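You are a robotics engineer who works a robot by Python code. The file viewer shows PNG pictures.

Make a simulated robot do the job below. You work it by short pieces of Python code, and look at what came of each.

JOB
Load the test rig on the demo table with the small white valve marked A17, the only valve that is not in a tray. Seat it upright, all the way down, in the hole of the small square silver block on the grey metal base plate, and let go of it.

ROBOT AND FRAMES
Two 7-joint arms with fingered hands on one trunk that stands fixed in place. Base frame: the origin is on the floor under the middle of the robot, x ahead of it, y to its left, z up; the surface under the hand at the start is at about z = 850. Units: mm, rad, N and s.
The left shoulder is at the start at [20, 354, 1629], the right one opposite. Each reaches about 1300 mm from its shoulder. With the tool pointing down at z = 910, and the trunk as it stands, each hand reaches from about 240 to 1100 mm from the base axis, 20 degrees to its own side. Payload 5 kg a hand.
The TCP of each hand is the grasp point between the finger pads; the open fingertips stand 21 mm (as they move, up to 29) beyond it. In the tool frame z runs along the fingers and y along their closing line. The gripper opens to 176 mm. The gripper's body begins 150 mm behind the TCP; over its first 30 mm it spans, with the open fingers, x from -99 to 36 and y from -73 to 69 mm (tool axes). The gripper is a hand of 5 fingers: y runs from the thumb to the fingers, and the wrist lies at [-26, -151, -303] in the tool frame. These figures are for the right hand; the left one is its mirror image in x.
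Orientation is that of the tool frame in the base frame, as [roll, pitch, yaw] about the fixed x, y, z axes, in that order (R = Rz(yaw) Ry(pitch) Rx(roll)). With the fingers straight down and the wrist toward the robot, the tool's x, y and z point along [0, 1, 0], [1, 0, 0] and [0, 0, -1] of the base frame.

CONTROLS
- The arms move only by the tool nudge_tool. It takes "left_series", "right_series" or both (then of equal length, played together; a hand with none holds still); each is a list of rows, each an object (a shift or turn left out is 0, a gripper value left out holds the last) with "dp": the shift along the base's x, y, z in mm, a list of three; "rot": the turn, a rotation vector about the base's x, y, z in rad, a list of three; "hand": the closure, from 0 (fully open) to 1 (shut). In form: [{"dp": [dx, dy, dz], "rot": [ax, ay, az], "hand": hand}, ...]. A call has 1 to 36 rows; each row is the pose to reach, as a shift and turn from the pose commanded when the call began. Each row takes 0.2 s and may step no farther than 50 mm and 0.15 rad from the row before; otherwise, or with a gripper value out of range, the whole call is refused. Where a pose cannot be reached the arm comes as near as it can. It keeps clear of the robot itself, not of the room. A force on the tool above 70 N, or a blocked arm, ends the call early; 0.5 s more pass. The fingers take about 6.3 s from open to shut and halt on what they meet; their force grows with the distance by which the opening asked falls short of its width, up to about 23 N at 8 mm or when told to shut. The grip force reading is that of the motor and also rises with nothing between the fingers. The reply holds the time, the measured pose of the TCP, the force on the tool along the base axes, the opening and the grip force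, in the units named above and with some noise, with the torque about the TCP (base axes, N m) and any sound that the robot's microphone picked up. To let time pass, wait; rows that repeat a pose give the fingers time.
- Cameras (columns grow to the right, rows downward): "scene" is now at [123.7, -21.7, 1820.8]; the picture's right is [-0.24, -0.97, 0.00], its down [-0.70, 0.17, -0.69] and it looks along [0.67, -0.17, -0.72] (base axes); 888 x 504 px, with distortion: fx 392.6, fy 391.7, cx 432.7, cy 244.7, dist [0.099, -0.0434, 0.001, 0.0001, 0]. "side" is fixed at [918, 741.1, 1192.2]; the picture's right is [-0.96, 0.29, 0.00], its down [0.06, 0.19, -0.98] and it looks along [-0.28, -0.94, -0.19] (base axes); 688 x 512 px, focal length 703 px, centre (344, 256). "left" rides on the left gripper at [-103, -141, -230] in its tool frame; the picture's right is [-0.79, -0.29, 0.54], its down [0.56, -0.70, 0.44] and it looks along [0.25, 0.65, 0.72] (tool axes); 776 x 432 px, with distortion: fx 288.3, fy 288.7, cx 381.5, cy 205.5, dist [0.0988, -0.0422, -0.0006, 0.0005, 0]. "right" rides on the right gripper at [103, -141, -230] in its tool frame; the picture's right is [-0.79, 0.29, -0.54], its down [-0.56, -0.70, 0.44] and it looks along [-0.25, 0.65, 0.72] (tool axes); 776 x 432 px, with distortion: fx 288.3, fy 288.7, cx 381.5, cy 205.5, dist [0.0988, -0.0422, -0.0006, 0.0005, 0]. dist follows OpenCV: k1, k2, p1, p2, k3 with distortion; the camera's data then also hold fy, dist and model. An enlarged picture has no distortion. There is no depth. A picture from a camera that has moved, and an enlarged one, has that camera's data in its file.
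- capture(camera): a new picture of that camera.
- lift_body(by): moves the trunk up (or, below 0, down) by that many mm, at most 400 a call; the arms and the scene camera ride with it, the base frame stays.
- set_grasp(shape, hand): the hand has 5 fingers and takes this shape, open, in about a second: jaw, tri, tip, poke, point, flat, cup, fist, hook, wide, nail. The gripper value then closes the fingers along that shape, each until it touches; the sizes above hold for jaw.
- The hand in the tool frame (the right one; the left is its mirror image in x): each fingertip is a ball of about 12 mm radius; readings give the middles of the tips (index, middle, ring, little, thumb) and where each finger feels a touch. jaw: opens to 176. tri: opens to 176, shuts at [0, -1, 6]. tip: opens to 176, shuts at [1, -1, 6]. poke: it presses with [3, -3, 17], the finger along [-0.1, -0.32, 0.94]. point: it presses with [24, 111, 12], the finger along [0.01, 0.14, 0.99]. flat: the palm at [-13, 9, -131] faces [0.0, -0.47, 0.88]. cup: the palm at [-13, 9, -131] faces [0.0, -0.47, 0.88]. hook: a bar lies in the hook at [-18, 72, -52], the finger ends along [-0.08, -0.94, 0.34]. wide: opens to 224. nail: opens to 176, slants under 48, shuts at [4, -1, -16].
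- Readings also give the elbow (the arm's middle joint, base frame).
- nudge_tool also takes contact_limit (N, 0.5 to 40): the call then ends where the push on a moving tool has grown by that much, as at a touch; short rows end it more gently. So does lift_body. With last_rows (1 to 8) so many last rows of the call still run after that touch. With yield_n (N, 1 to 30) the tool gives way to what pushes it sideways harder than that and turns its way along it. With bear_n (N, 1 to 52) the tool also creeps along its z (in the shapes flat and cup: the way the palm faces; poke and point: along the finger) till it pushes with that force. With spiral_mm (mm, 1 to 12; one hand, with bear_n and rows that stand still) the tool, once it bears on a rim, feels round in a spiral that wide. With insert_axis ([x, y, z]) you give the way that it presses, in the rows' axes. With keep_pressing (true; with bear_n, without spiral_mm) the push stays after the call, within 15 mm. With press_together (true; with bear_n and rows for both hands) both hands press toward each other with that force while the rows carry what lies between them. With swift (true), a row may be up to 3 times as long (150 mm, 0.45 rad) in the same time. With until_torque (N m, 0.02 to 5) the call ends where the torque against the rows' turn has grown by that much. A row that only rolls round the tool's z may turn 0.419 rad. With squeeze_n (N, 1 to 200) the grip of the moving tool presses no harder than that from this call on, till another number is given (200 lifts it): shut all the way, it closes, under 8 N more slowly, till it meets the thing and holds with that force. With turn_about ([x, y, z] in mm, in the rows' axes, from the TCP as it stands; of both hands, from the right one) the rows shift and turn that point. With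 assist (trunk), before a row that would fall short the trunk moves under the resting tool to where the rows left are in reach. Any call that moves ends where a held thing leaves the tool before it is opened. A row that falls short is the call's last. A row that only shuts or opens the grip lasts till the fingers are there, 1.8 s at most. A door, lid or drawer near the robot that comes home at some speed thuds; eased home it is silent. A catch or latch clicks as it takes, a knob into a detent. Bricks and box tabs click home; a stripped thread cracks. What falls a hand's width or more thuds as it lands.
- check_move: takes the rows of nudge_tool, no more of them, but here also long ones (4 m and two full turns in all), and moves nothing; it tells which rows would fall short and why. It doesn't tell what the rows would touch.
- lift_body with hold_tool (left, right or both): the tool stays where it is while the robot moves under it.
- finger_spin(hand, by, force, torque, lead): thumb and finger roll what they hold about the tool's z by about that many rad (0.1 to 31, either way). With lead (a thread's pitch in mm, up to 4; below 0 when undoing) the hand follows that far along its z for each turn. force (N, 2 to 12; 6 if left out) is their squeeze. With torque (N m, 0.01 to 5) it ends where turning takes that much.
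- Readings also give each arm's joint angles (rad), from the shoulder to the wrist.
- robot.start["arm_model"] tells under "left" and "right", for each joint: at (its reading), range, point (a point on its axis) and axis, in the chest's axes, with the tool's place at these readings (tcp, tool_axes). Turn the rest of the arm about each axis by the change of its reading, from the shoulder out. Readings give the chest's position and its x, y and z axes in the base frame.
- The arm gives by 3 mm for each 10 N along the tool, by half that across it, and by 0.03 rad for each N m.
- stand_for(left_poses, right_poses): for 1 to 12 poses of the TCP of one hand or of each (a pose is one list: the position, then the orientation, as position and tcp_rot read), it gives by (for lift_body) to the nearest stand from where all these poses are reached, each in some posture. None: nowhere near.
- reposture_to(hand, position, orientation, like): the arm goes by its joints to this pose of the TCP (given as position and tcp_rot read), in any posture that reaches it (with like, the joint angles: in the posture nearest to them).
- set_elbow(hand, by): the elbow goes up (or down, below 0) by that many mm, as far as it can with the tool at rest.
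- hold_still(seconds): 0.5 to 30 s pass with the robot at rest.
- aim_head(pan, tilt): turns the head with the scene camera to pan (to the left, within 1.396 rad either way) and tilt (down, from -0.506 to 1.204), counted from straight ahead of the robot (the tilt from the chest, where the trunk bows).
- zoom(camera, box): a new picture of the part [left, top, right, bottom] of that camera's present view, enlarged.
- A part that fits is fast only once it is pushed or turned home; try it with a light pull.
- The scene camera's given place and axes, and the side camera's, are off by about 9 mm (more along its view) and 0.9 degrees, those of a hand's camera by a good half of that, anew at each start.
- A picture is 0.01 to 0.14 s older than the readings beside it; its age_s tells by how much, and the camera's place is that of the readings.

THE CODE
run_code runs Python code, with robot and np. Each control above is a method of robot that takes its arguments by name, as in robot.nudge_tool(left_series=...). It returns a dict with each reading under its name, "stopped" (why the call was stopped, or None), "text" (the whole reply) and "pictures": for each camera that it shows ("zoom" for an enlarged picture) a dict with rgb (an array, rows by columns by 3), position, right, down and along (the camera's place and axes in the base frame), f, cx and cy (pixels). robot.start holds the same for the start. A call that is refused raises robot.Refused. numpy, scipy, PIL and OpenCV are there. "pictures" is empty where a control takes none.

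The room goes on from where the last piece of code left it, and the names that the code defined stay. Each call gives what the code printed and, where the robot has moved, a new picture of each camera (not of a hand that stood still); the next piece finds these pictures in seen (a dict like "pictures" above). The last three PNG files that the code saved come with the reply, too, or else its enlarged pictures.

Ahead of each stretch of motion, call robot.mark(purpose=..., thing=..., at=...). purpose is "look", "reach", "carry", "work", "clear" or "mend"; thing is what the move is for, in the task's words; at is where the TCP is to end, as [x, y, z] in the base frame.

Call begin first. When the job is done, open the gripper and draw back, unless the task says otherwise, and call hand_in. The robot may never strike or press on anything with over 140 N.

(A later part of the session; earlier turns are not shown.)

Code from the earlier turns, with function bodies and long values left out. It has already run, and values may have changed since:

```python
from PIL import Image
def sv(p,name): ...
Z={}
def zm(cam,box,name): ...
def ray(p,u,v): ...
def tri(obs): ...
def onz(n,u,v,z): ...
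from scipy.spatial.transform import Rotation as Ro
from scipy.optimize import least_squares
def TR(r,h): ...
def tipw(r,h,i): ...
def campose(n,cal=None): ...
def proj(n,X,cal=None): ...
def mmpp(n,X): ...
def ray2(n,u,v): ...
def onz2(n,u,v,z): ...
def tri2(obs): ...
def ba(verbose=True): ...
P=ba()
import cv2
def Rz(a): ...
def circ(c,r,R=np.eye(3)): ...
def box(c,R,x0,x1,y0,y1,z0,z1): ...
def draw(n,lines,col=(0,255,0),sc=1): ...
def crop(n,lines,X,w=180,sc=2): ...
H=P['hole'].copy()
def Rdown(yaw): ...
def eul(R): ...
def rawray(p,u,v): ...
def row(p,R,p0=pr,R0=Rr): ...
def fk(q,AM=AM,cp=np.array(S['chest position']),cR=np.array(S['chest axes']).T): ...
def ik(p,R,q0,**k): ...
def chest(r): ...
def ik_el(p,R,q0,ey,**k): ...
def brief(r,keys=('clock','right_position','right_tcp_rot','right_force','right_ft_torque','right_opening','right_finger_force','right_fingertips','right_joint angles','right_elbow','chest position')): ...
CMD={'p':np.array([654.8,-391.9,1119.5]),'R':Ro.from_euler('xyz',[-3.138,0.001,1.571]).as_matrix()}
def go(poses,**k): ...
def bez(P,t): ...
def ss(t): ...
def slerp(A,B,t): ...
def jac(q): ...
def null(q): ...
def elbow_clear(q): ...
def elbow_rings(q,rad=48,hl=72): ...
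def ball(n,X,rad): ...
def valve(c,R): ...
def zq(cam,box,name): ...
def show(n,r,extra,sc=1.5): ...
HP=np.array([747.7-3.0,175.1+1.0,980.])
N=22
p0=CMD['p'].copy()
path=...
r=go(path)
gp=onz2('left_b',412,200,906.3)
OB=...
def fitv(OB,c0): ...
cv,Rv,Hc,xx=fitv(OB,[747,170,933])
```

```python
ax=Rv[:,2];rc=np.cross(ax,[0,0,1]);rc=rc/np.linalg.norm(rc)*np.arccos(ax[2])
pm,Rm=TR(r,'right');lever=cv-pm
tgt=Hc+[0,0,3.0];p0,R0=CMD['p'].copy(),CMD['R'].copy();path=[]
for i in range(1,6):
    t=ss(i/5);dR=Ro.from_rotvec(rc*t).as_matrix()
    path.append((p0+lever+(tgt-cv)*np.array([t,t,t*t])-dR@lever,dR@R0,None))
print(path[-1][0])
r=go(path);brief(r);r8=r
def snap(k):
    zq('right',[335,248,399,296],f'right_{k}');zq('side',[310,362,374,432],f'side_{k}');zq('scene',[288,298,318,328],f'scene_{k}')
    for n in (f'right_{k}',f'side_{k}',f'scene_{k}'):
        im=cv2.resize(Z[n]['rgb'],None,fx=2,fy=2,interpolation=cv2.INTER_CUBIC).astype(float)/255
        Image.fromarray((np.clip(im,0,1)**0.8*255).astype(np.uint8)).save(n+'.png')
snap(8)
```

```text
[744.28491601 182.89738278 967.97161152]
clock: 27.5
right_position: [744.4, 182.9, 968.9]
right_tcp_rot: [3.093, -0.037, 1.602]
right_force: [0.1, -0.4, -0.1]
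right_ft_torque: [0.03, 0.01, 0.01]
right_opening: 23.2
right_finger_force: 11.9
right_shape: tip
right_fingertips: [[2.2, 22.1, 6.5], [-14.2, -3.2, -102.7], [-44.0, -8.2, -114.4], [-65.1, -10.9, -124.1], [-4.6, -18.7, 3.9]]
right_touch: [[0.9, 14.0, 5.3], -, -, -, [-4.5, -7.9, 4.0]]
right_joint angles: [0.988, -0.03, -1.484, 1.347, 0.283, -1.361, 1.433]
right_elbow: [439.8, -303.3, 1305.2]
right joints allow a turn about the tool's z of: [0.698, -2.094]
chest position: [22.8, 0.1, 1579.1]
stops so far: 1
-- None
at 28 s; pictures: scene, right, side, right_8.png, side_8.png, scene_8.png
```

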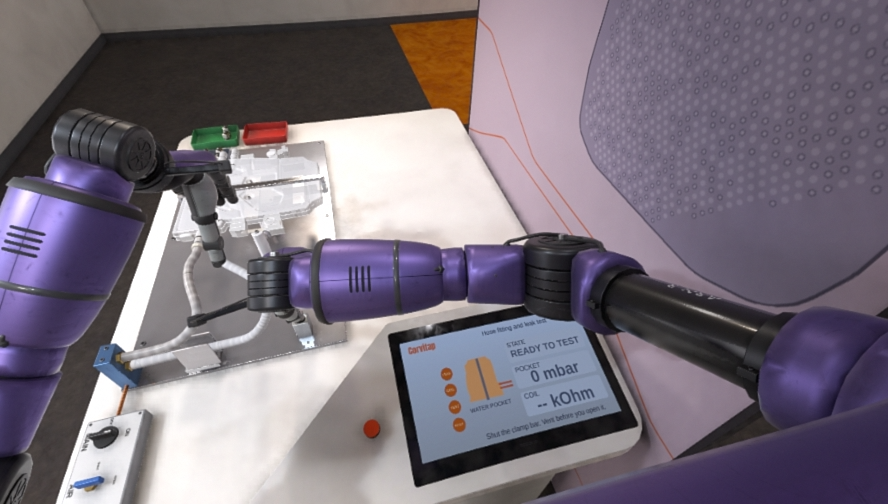

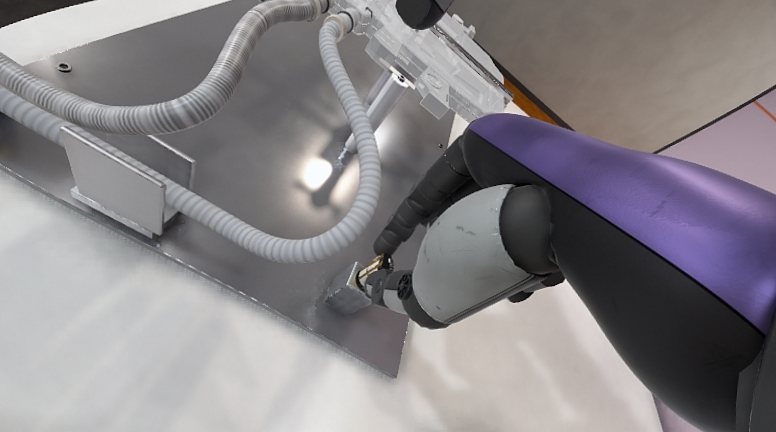

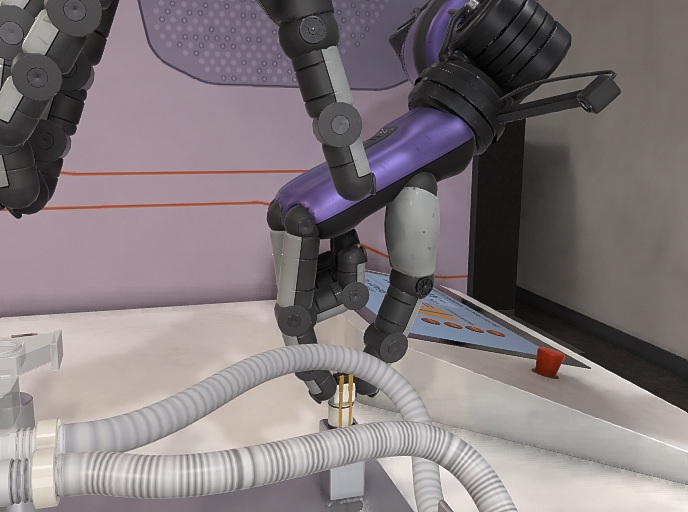

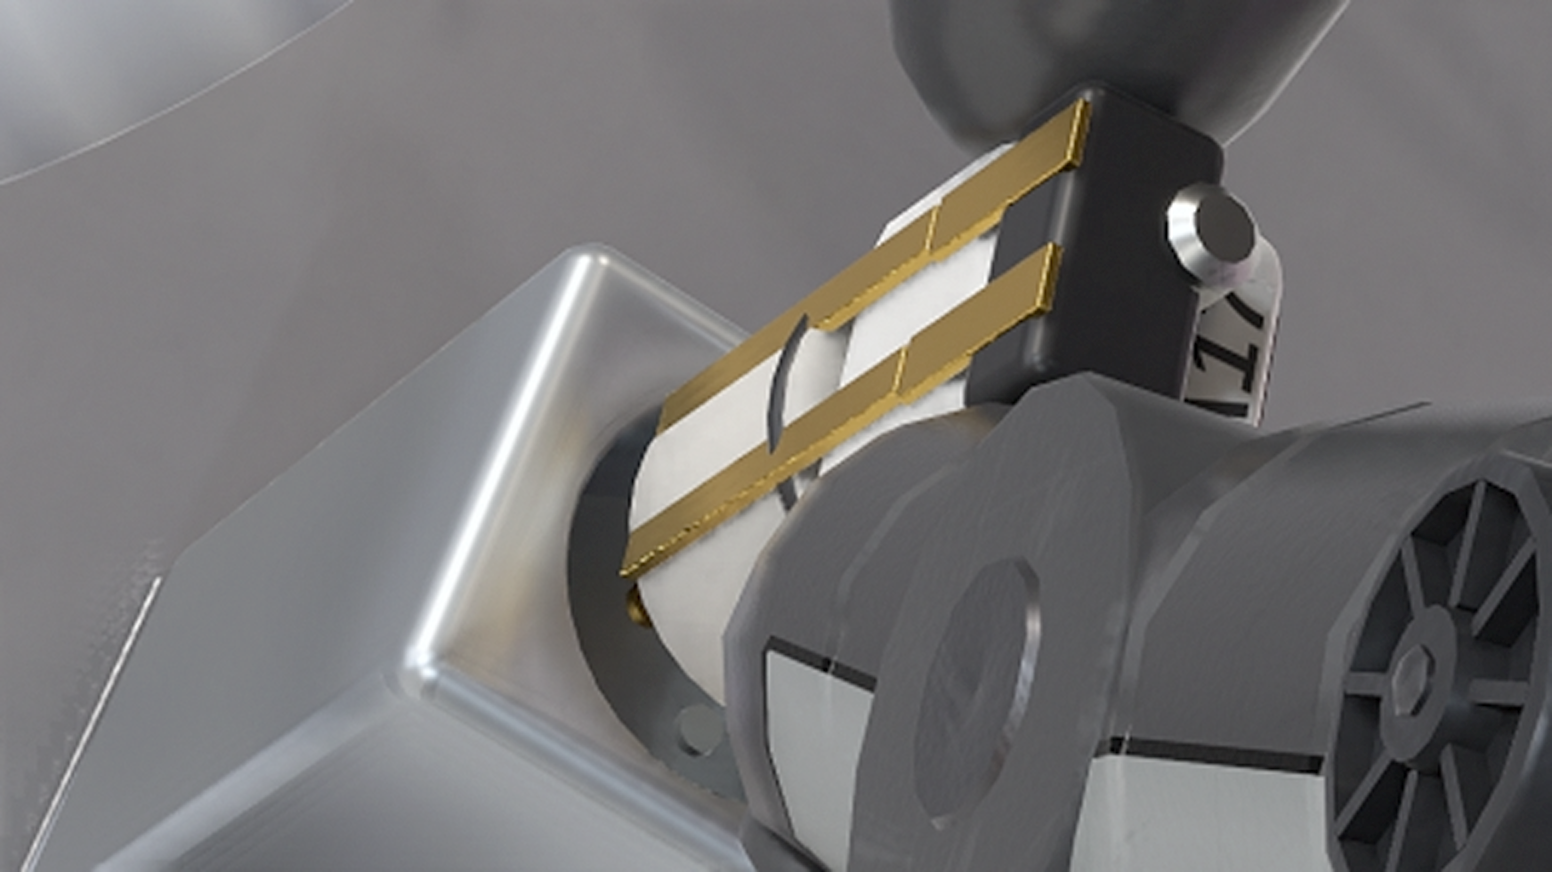

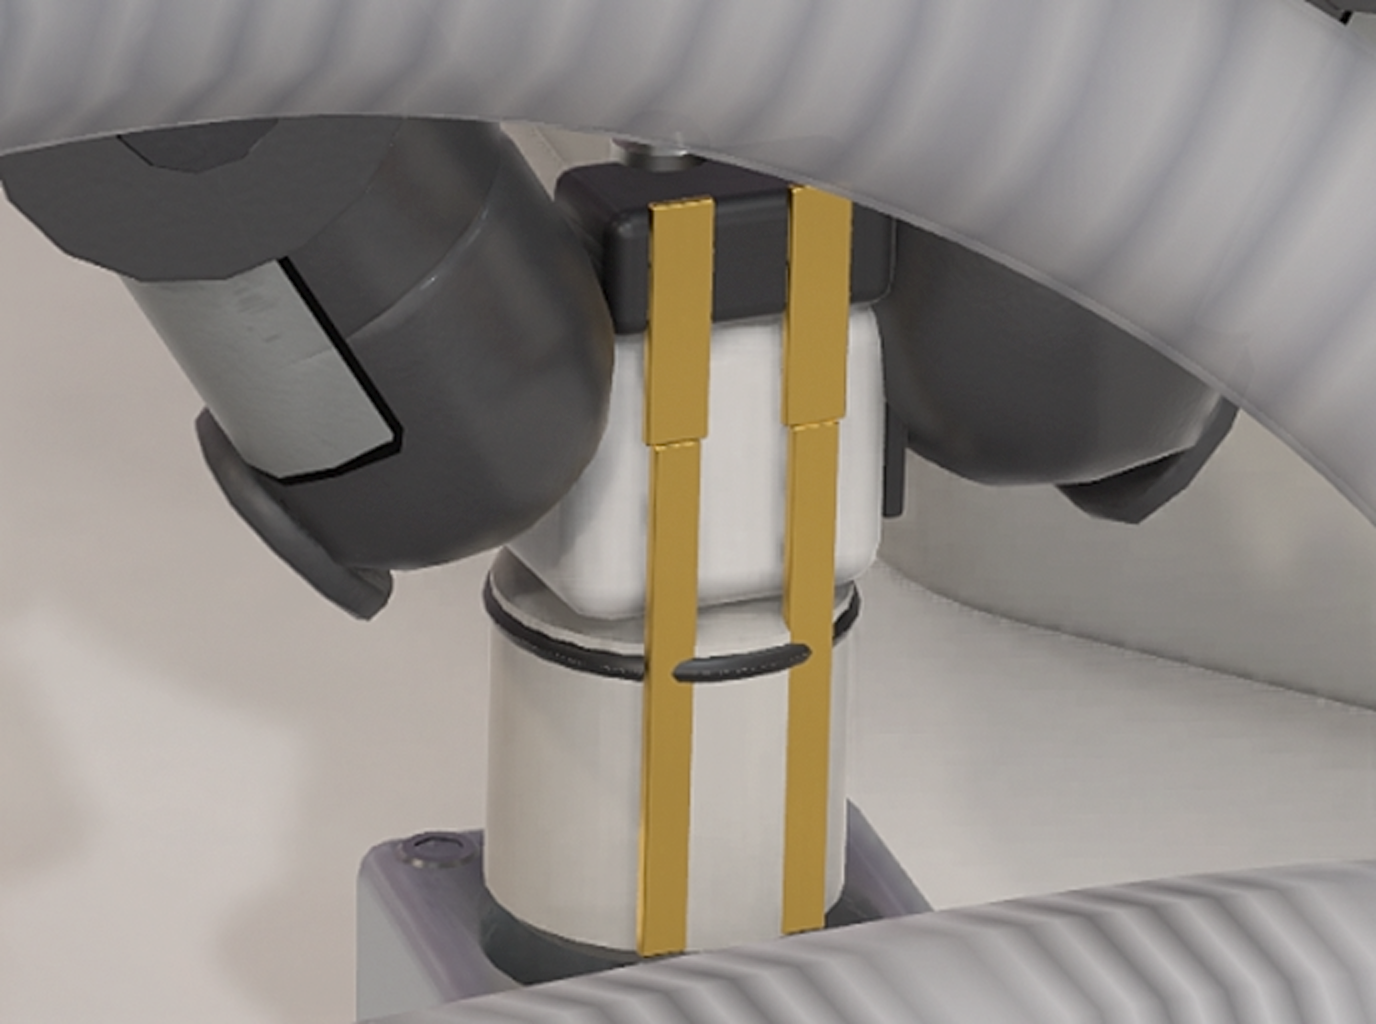

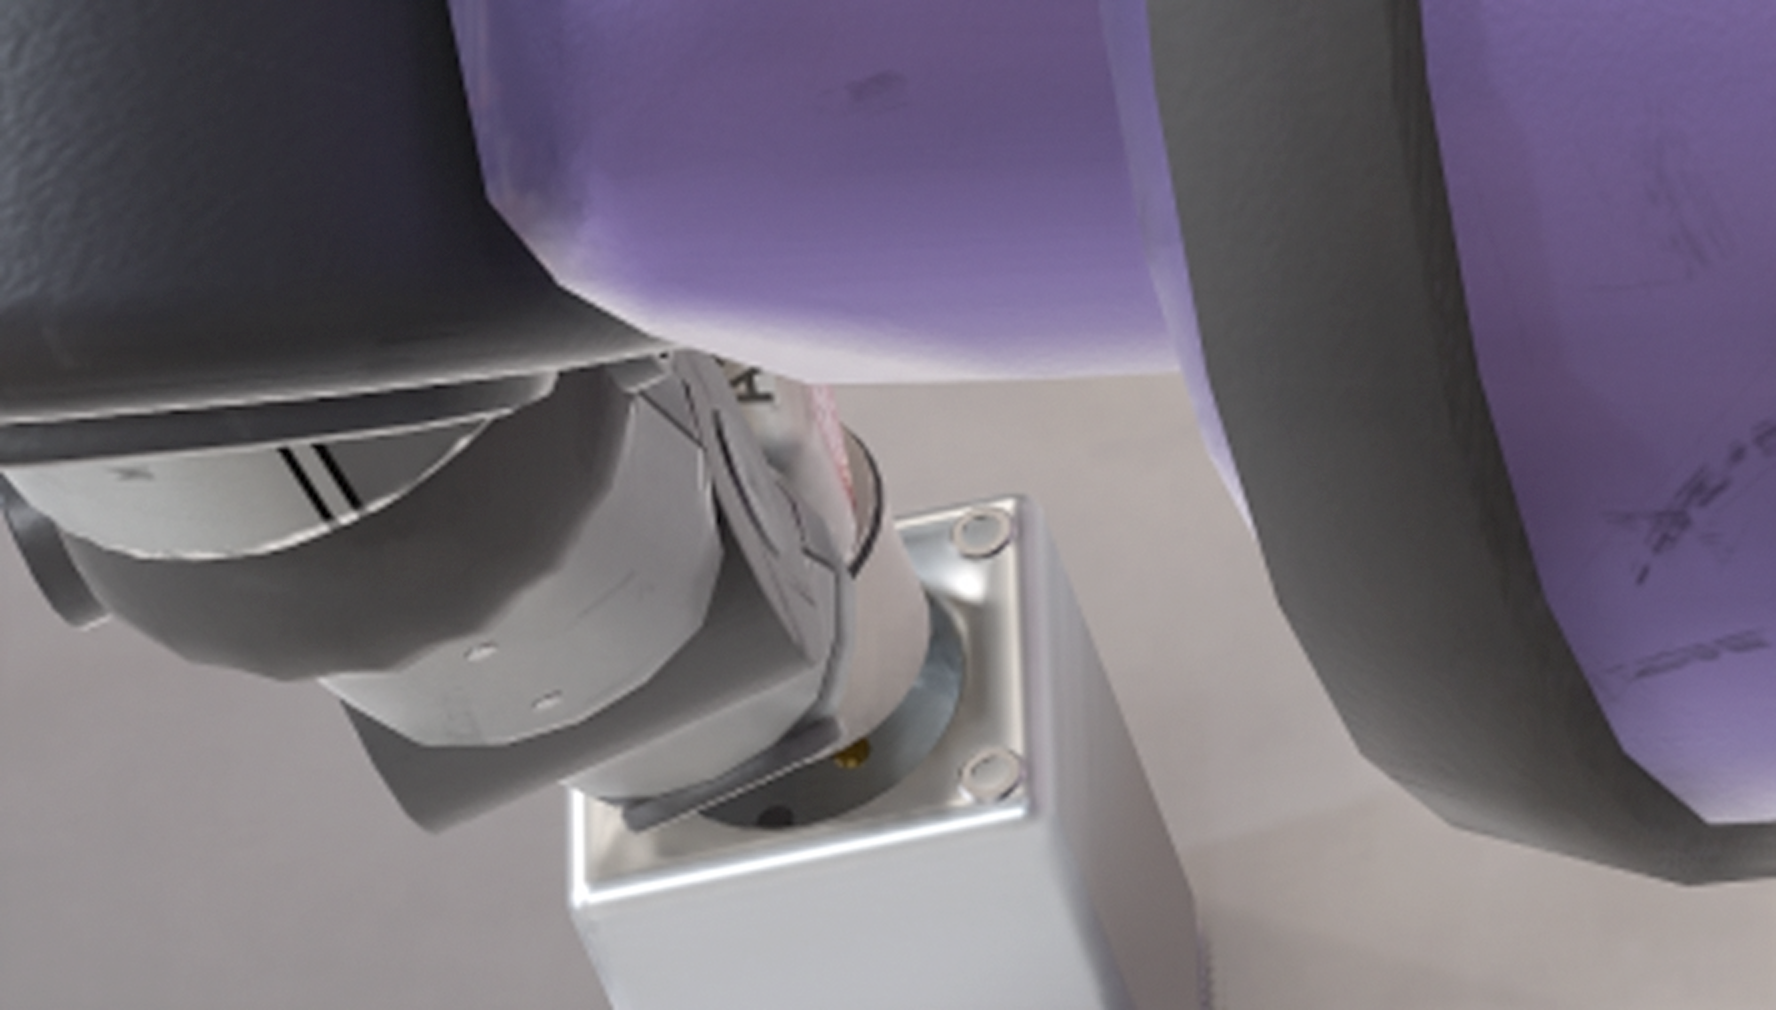

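```python
OB8={'right_8':dict(blk=[(P['pin'],652,604),(gp,701,729)],
   rim=[(567,570),(575,505),(600,452),(645,412),(578,650),(605,710),(650,765)],
   v=dict(s1=(1078,132),s2=(1049,277),m1=(931,231),m2=(900,371),b1=(661,415),b2=(627,550),knob=(1226,228)),
   bot=[(630,510),(642,460),(645,610),(675,665),(715,703)],sil=[]),
 'side_8':dict(blk=[(P['sc1'],437,846),(P['sc2'],802,804)],rim=[(480,935),(700,838),(870,895)],
   v=dict(s1=(682,202),m1=(676,444),m2=(815,423),b1=(662,953),b2=(803,931)),
   bot=[(500,905),(545,932),(600,948)],sil=[(490,640),(484,870),(851,660),(845,870)]),
 'scene_8':dict(blk=[(P['sc2'],990,773),(P['sc1'],982,532),(P['pin'],850,750)],rim=[(710,821),(775,830),(850,812),(915,768),(955,705),(964,650)],v={},
   bot=[(860,736),(895,707),(920,665),(929,625)],sil=[(895,520),(922,585)])}
cv,Rv,Hc,xx=fitv(OB8,[748,175,927]);print(Hc,Hc-cv,Rv[:,2])
```

```text
cost 8.307268982538364 81 foot [749.73 175.52 926.64] [0.18 0.18 0.2 ] rot deg [ 0.28 -1.04  7.17] [0.27 0.21 0.67]
[  4.54  10.37  32.3   47.51  11.06  12.77   0.19   0.19  -0.31 -14.83
 -12.31   3.37   0.33   1.99   2.28]
[747.91502513 175.31794193 922.95307751] [-1.81096312 -0.199695   -3.69111717] [-0.01776204 -0.00599268  0.99982428]
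at 28 s; pictures: none, as the robot has not moved
```

```python
pm,Rm=TR(r,'right');lever=cv-pm
p0,R0=CMD['p'].copy(),CMD['R'].copy();rc=np.radians([-0.2,0.9,0]);path=[]
for t,dz in [(0.6,0.3),(1,1),(1,2),(1,4),(1,7),(1,10),(1,13),(1,16),(1,18.5),(1,20),(1,21.2),(1,22.4),(1,23.5),(1,24.5)]:
    dR=Ro.from_rotvec(rc*t).as_matrix()
    path.append((p0+lever+np.array([-1.7*t,-0.2*t,-dz])-dR@lever,dR@R0,None))
robot.mark(purpose='carry',thing='valve A17 into the hole of the silver block',at=[743,183,946])
r=go(path,contact_limit=5);brief(r);r9=r;Pin,Rin=path[-1][:2]
snap(9)
```

```text
clock: 30.6
right_position: [744.2, 182.8, 950.2]
right_tcp_rot: [3.106, -0.032, 1.599]
right_force: [0.7, 0.3, 0.2]
right_ft_torque: [0.05, 0.0, -0.04]
right_opening: 23.7
right_finger_force: 11.9
right_shape: tip
right_fingertips: [[2.2, 22.1, 6.5], [-14.2, -3.2, -102.7], [-44.0, -8.2, -114.4], [-65.1, -10.9, -124.1], [-5.3, -20.6, 4.5]]
right_touch: [[-0.4, 11.6, 4.9], -, -, -, [-3.8, -8.8, 3.8]]
right_joint angles: [0.969, -0.04, -1.484, 1.312, 0.279, -1.339, 1.422]
right_elbow: [432.6, -299.8, 1298.0]
right joints allow a turn about the tool's z of: [0.698, -1.92]
chest position: [22.6, 0.2, 1578.9]
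stops so far: 1
stopped in row 13 (right hand): the force on the tool changed by as much as was asked; the commanded pose now lies on the row's line, as far along as the tool got
-- stopped in row 13 (right hand): the force on the tool changed by as much as was asked; the commanded pose now lies on the row's line, as far along as the tool got
at 31 s; pictures: scene, right, side, right_9.png, side_9.png, scene_9.png
```

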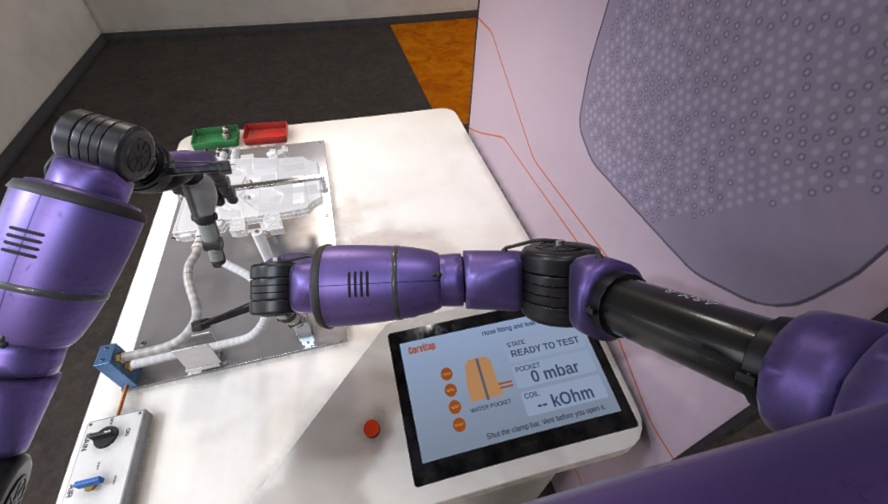

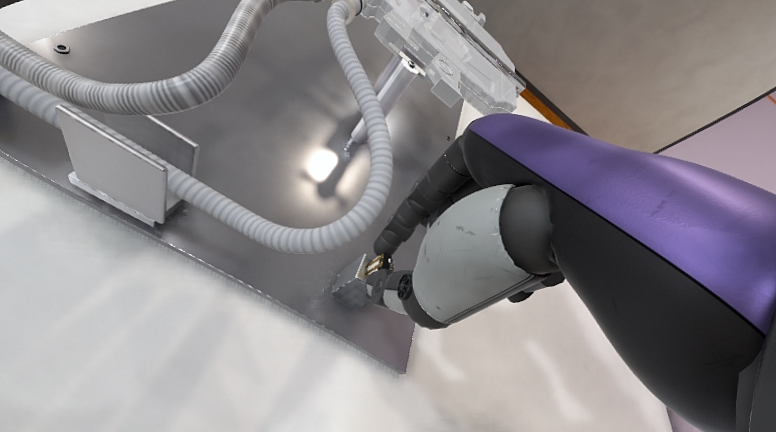

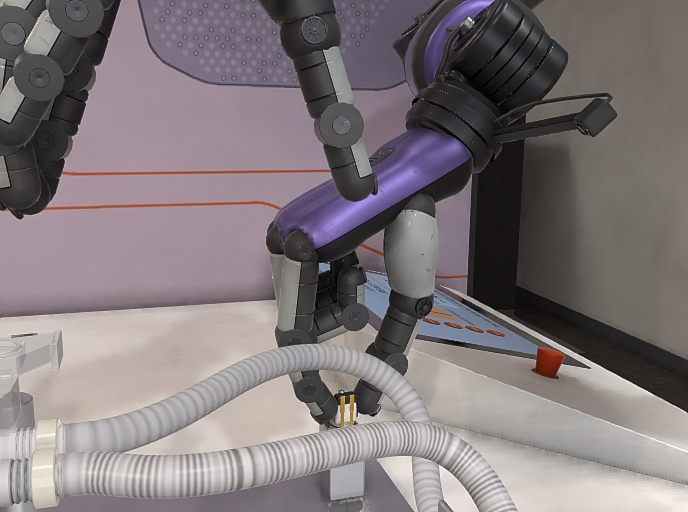

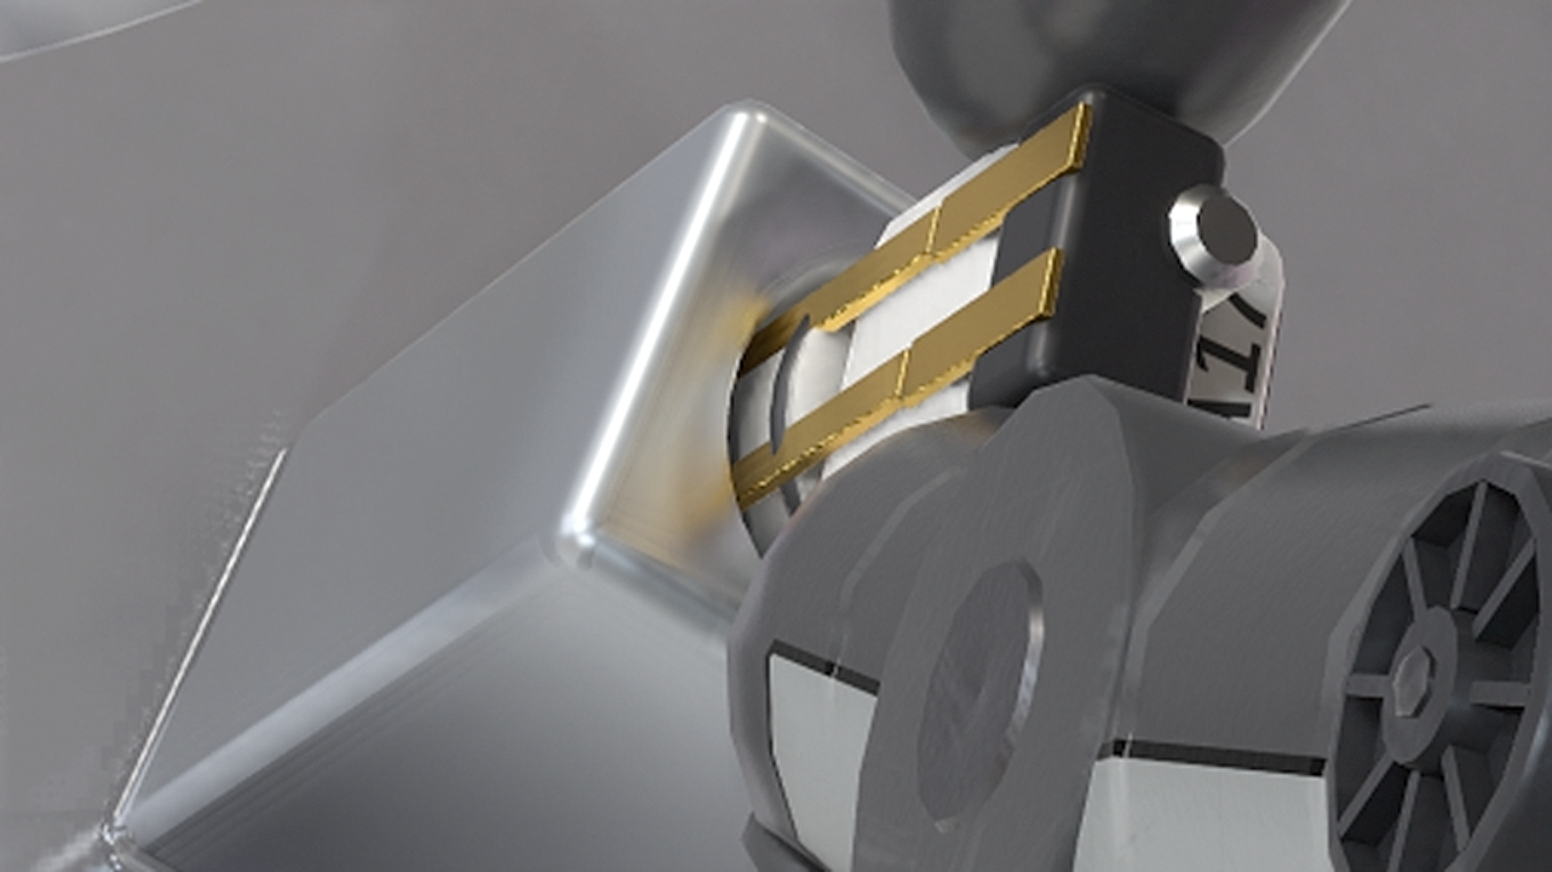

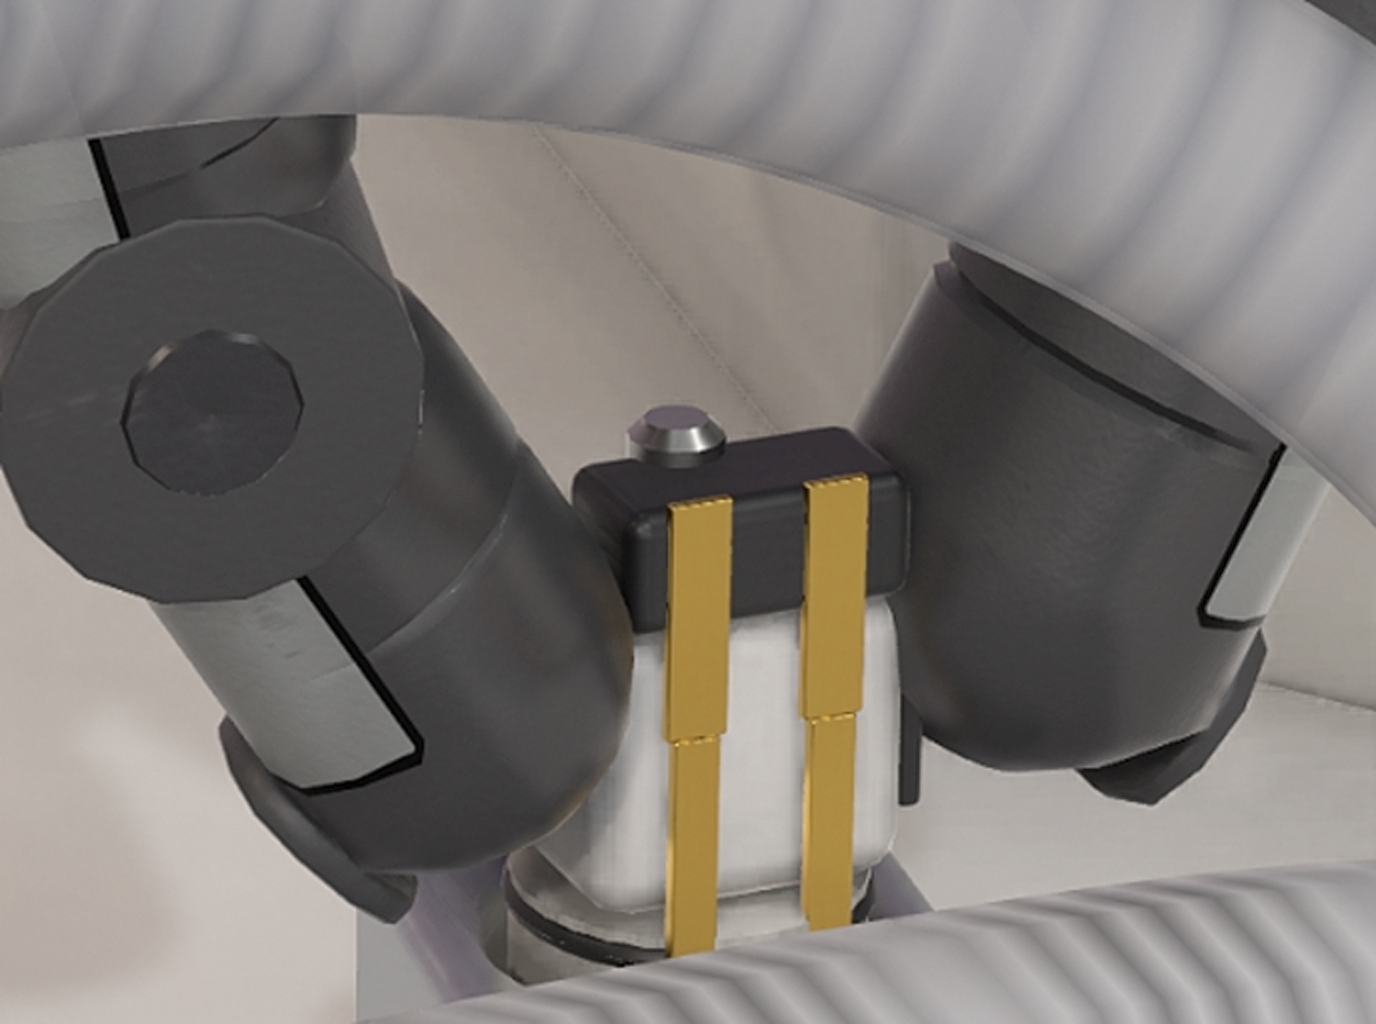

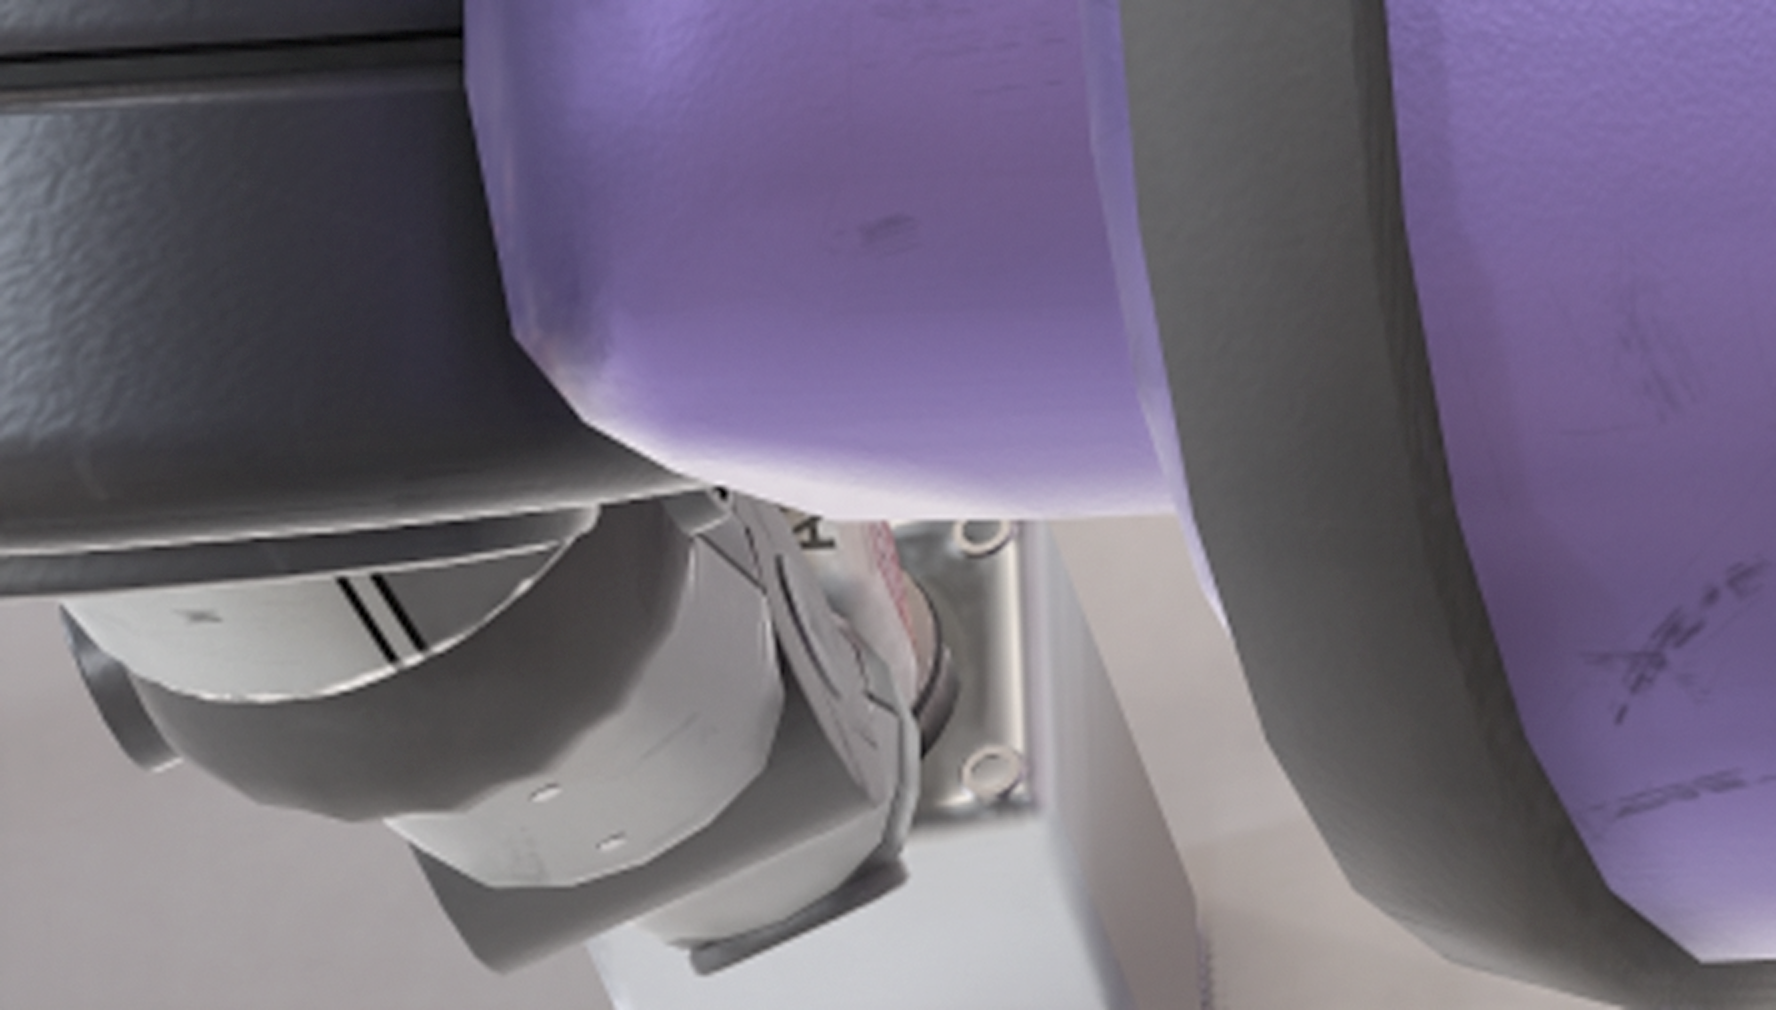

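```python
sh=np.array([-22.66,-2.03]);H7=np.array([748.05,175.1,922.96])
for dep in (14,15,16,17,18,19):
    print(dep,[round(float(np.linalg.norm(onz2('right_7',u/2-sh[0],v/2-sh[1],H7[2]-dep)[:2]-H7[:2])),1) for u,v in [(450,393),(520,410),(580,455),(640,630),(615,705)]])
print('strip top',onz2('side_9',350,250,955),tri2([('side_9',350,250),('right_9',539+15,68+6)]))
robot.mark(purpose='work',thing='press valve A17 all the way down',at=[744,183,948])
r=robot.nudge_tool(right_series=[{'dp':[0,0,0]}]*5,bear_n=6,insert_axis=[0,0,-1]);brief(r);r10=r
snap(10)
```

```text
14 [11.5, 10.6, 10.0, 10.5, 11.3]
15 [11.7, 11.1, 10.6, 11.0, 11.5]
16 [12.0, 11.5, 11.2, 11.4, 11.8]
17 [12.2, 12.0, 11.9, 12.0, 12.0]
18 [12.5, 12.5, 12.5, 12.5, 12.3]
19 [12.8, 13.0, 13.1, 13.0, 12.7]
strip top [750.22896142 185.55984828 955.        ] (array([750.2, 184.1, 954.8]), [0.5, 0.5])
clock: 31.8
right_position: [744.2, 183.2, 949.4]
right_tcp_rot: [3.102, -0.031, 1.6]
right_force: [0.7, -0.7, 5.9]
right_mean force: [-0.23, -0.39, 4.33]
right_ft_torque: [-0.04, 0.02, -0.04]
right_opening: 23.8
right_finger_force: 11.9
right_shape: tip
right_fingertips: [[2.2, 22.1, 6.5], [-14.2, -3.2, -102.7], [-44.0, -8.2, -114.4], [-65.1, -10.9, -124.1], [-6.0, -19.4, 4.1]]
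right_touch: [[-0.1, 12.0, 5.3], -, -, -, [-4.2, -8.1, 3.9]]
right_joint angles: [0.967, -0.04, -1.484, 1.311, 0.276, -1.339, 1.422]
right_elbow: [431.7, -296.1, 1300.4]
right joints allow a turn about the tool's z of: [0.698, -1.92]
chest position: [22.5, 0.1, 1579.0]
stops so far: 1
-- None
at 32 s; pictures: scene, side, right_10.png, side_10.png, scene_10.png
```

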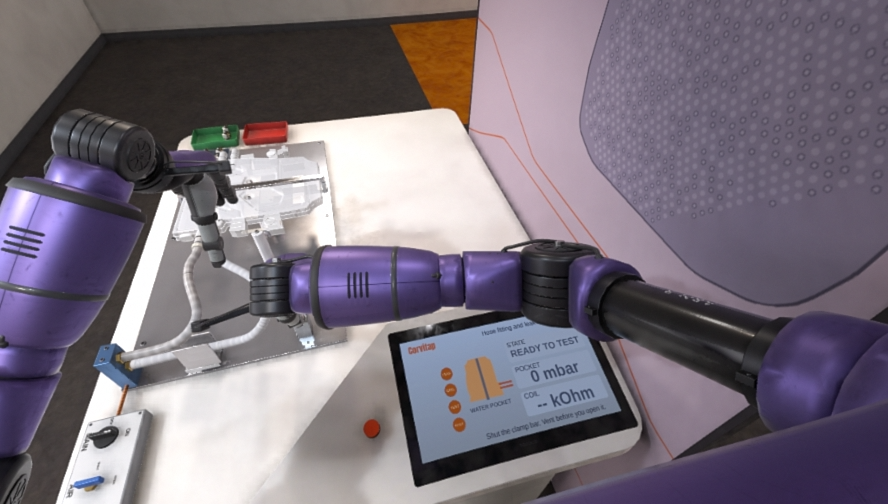

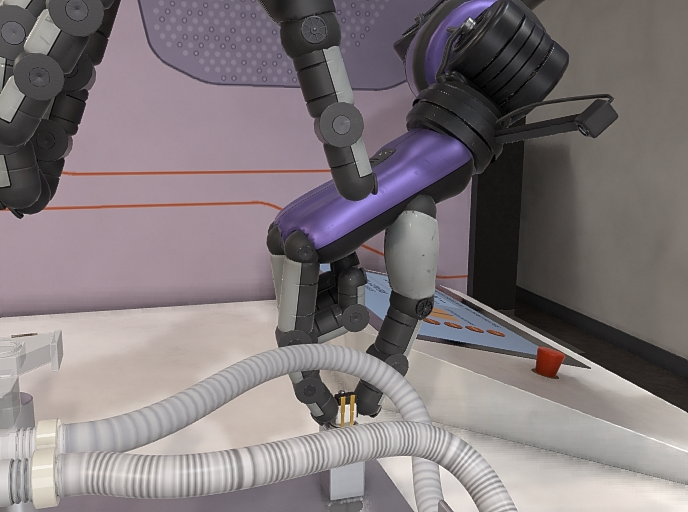

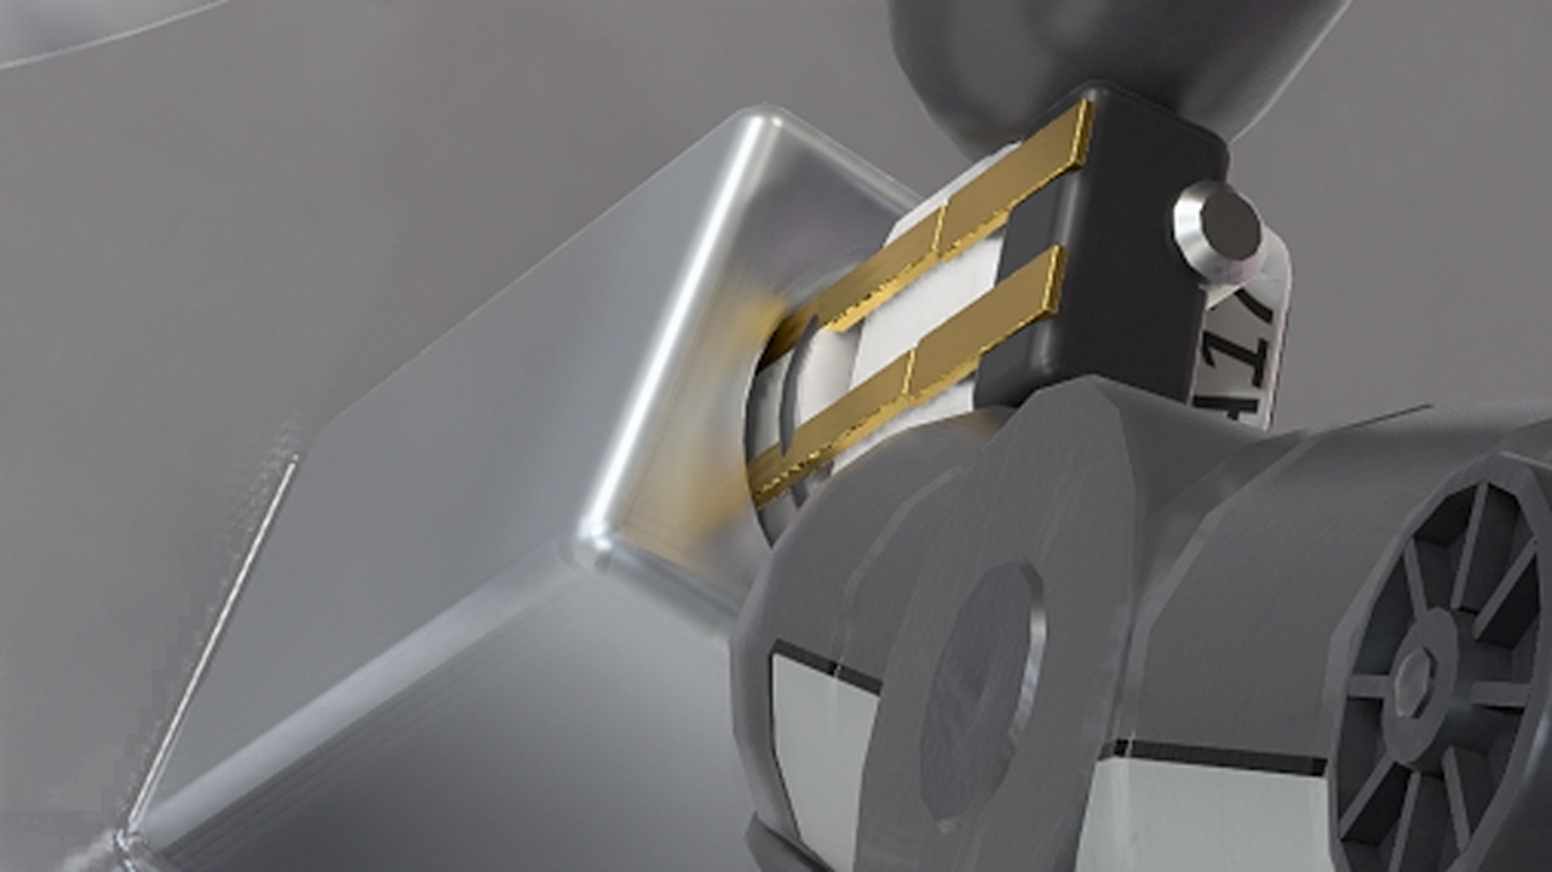

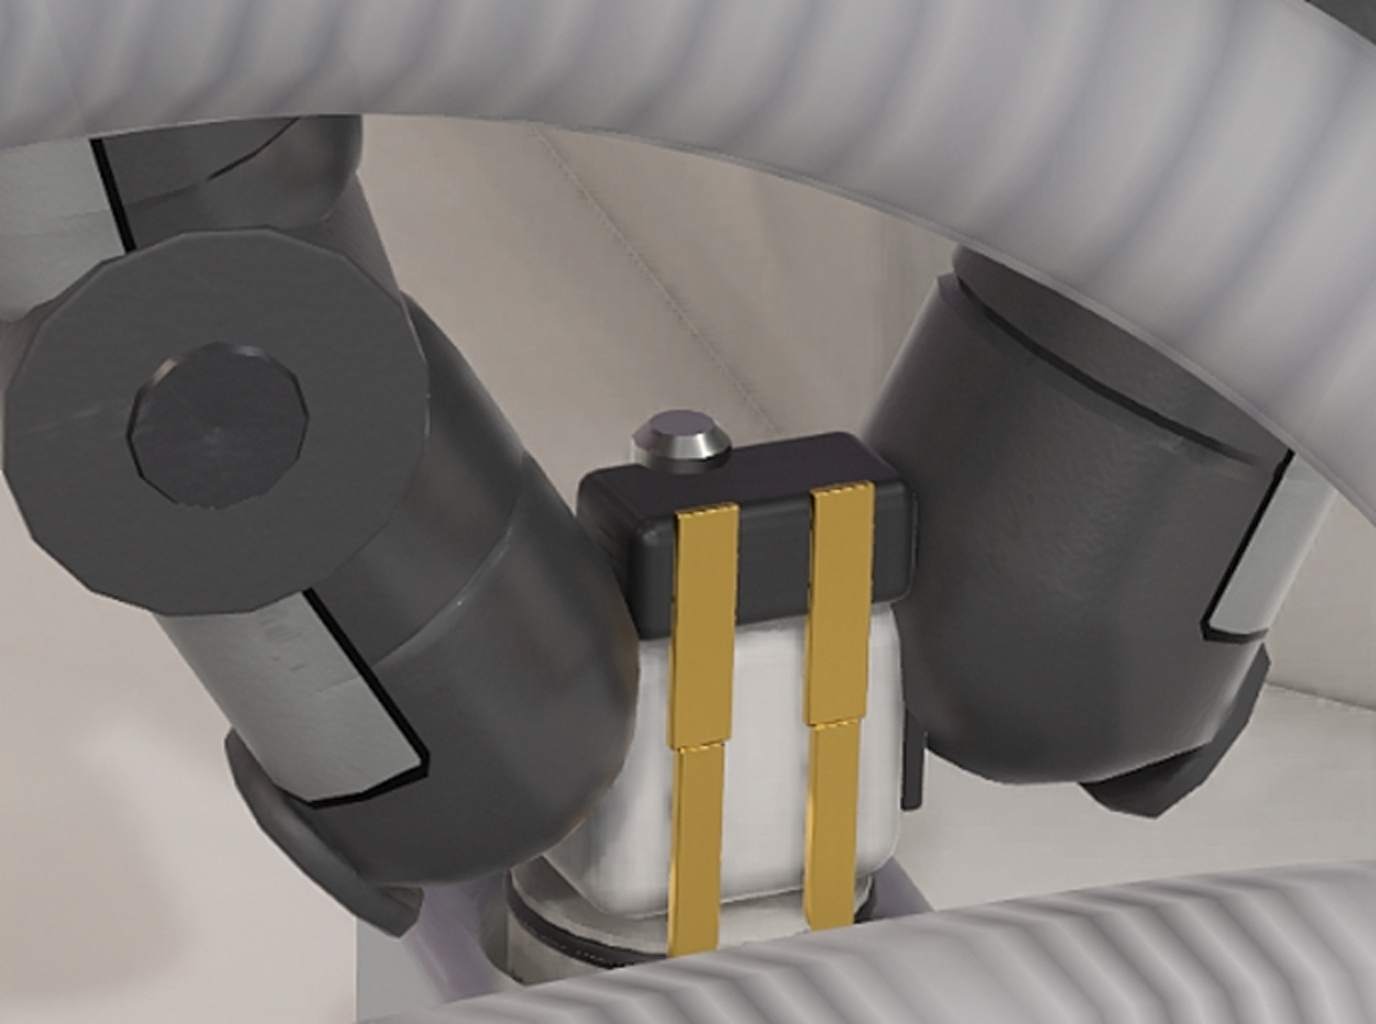

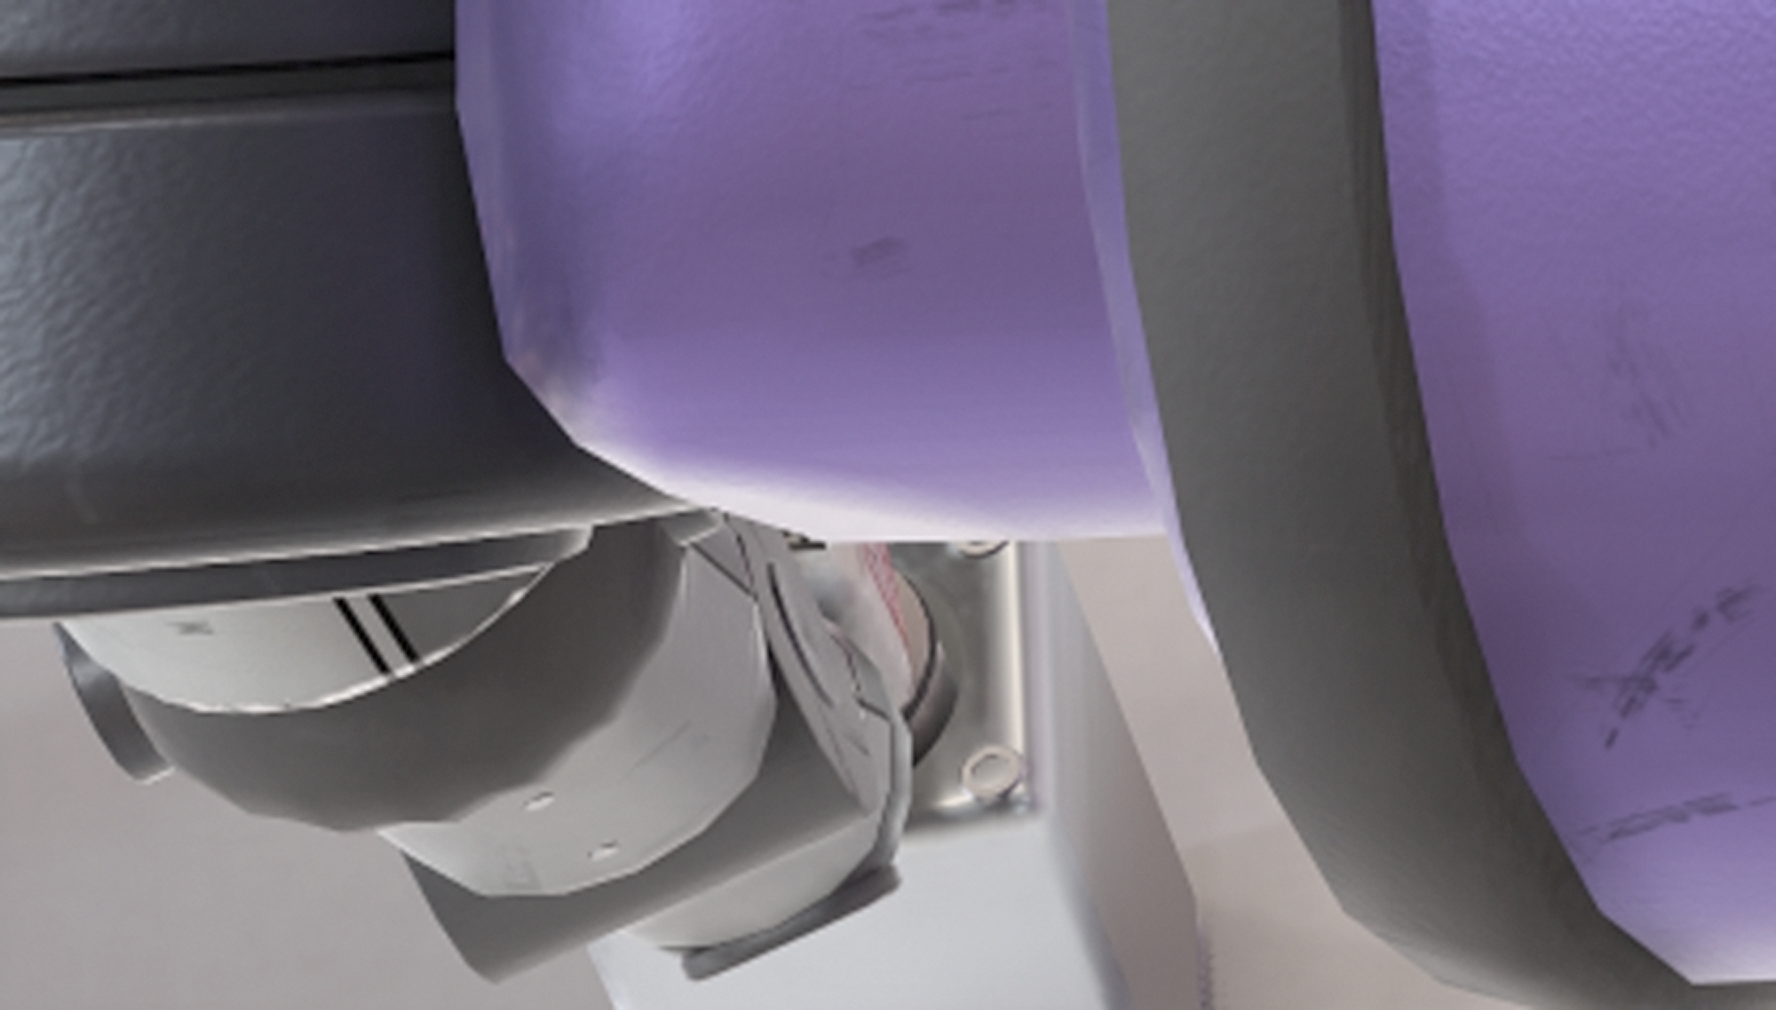

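```python
robot.mark(purpose='clear',thing='small white valve A17',at=[744,113,1060])
r=robot.nudge_tool(right_series=[{'dp':[0,0,1.0],'hand':0.86},{'dp':[0,0,1.0],'hand':0.73}]);print(r['right_opening'],r['right_force'],r.get('right_touch'),r['right_fingertips'],r['stopped'])
if not r['stopped'] and r['right_opening']>38:
    N=10
    rows=[{'dp':[0,float(-70*ss((i/N-0.45)/0.55)),float(110*ss(i/N))]} for i in range(1,N+1)]
    r=robot.nudge_tool(right_series=rows)
brief(r)
zq('side',[310,372,374,442],'side_11');zq('scene',[286,296,320,336],'scene_11');zq('left',[575,345,641,411],'left_11')
for n in ('side_11','scene_11','left_11'):
    Image.fromarray(cv2.resize(Z[n]['rgb'],None,fx=2,fy=2,interpolation=cv2.INTER_CUBIC)).save(n+'.png')
```

```text
48.0 [0.0, -0.9, -0.1] None [[0.0, 37.0, 6.8], [-15.6, -6.9, -83.1], [-44.4, -10.7, -99.0], [-63.8, -14.5, -109.0], [0.1, -36.7, 5.1]] None
clock: 36.0
right_position: [743.4, 112.7, 1057.5]
right_tcp_rot: [3.105, -0.035, 1.603]
right_force: [1.1, -1.1, -0.1]
right_ft_torque: [0.0, 0.02, 0.0]
right_opening: 51.2
right_finger_force: 0.0
right_shape: tip
right_fingertips: [[5.7, 36.2, 6.5], [-19.1, -7.2, -81.6], [-44.4, -12.3, -97.2], [-64.4, -14.1, -108.2], [0.1, -36.7, 5.1]]
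right_joint angles: [1.101, 0.126, -1.464, 1.595, 0.422, -1.475, 1.429]
right_elbow: [464.4, -382.7, 1353.2]
right joints allow a turn about the tool's z of: [1.396, -2.443]
chest position: [23.0, 0.1, 1577.4]
stops so far: 1
-- None
at 36 s; pictures: scene, right, side, side_11.png, scene_11.png, left_11.png
```

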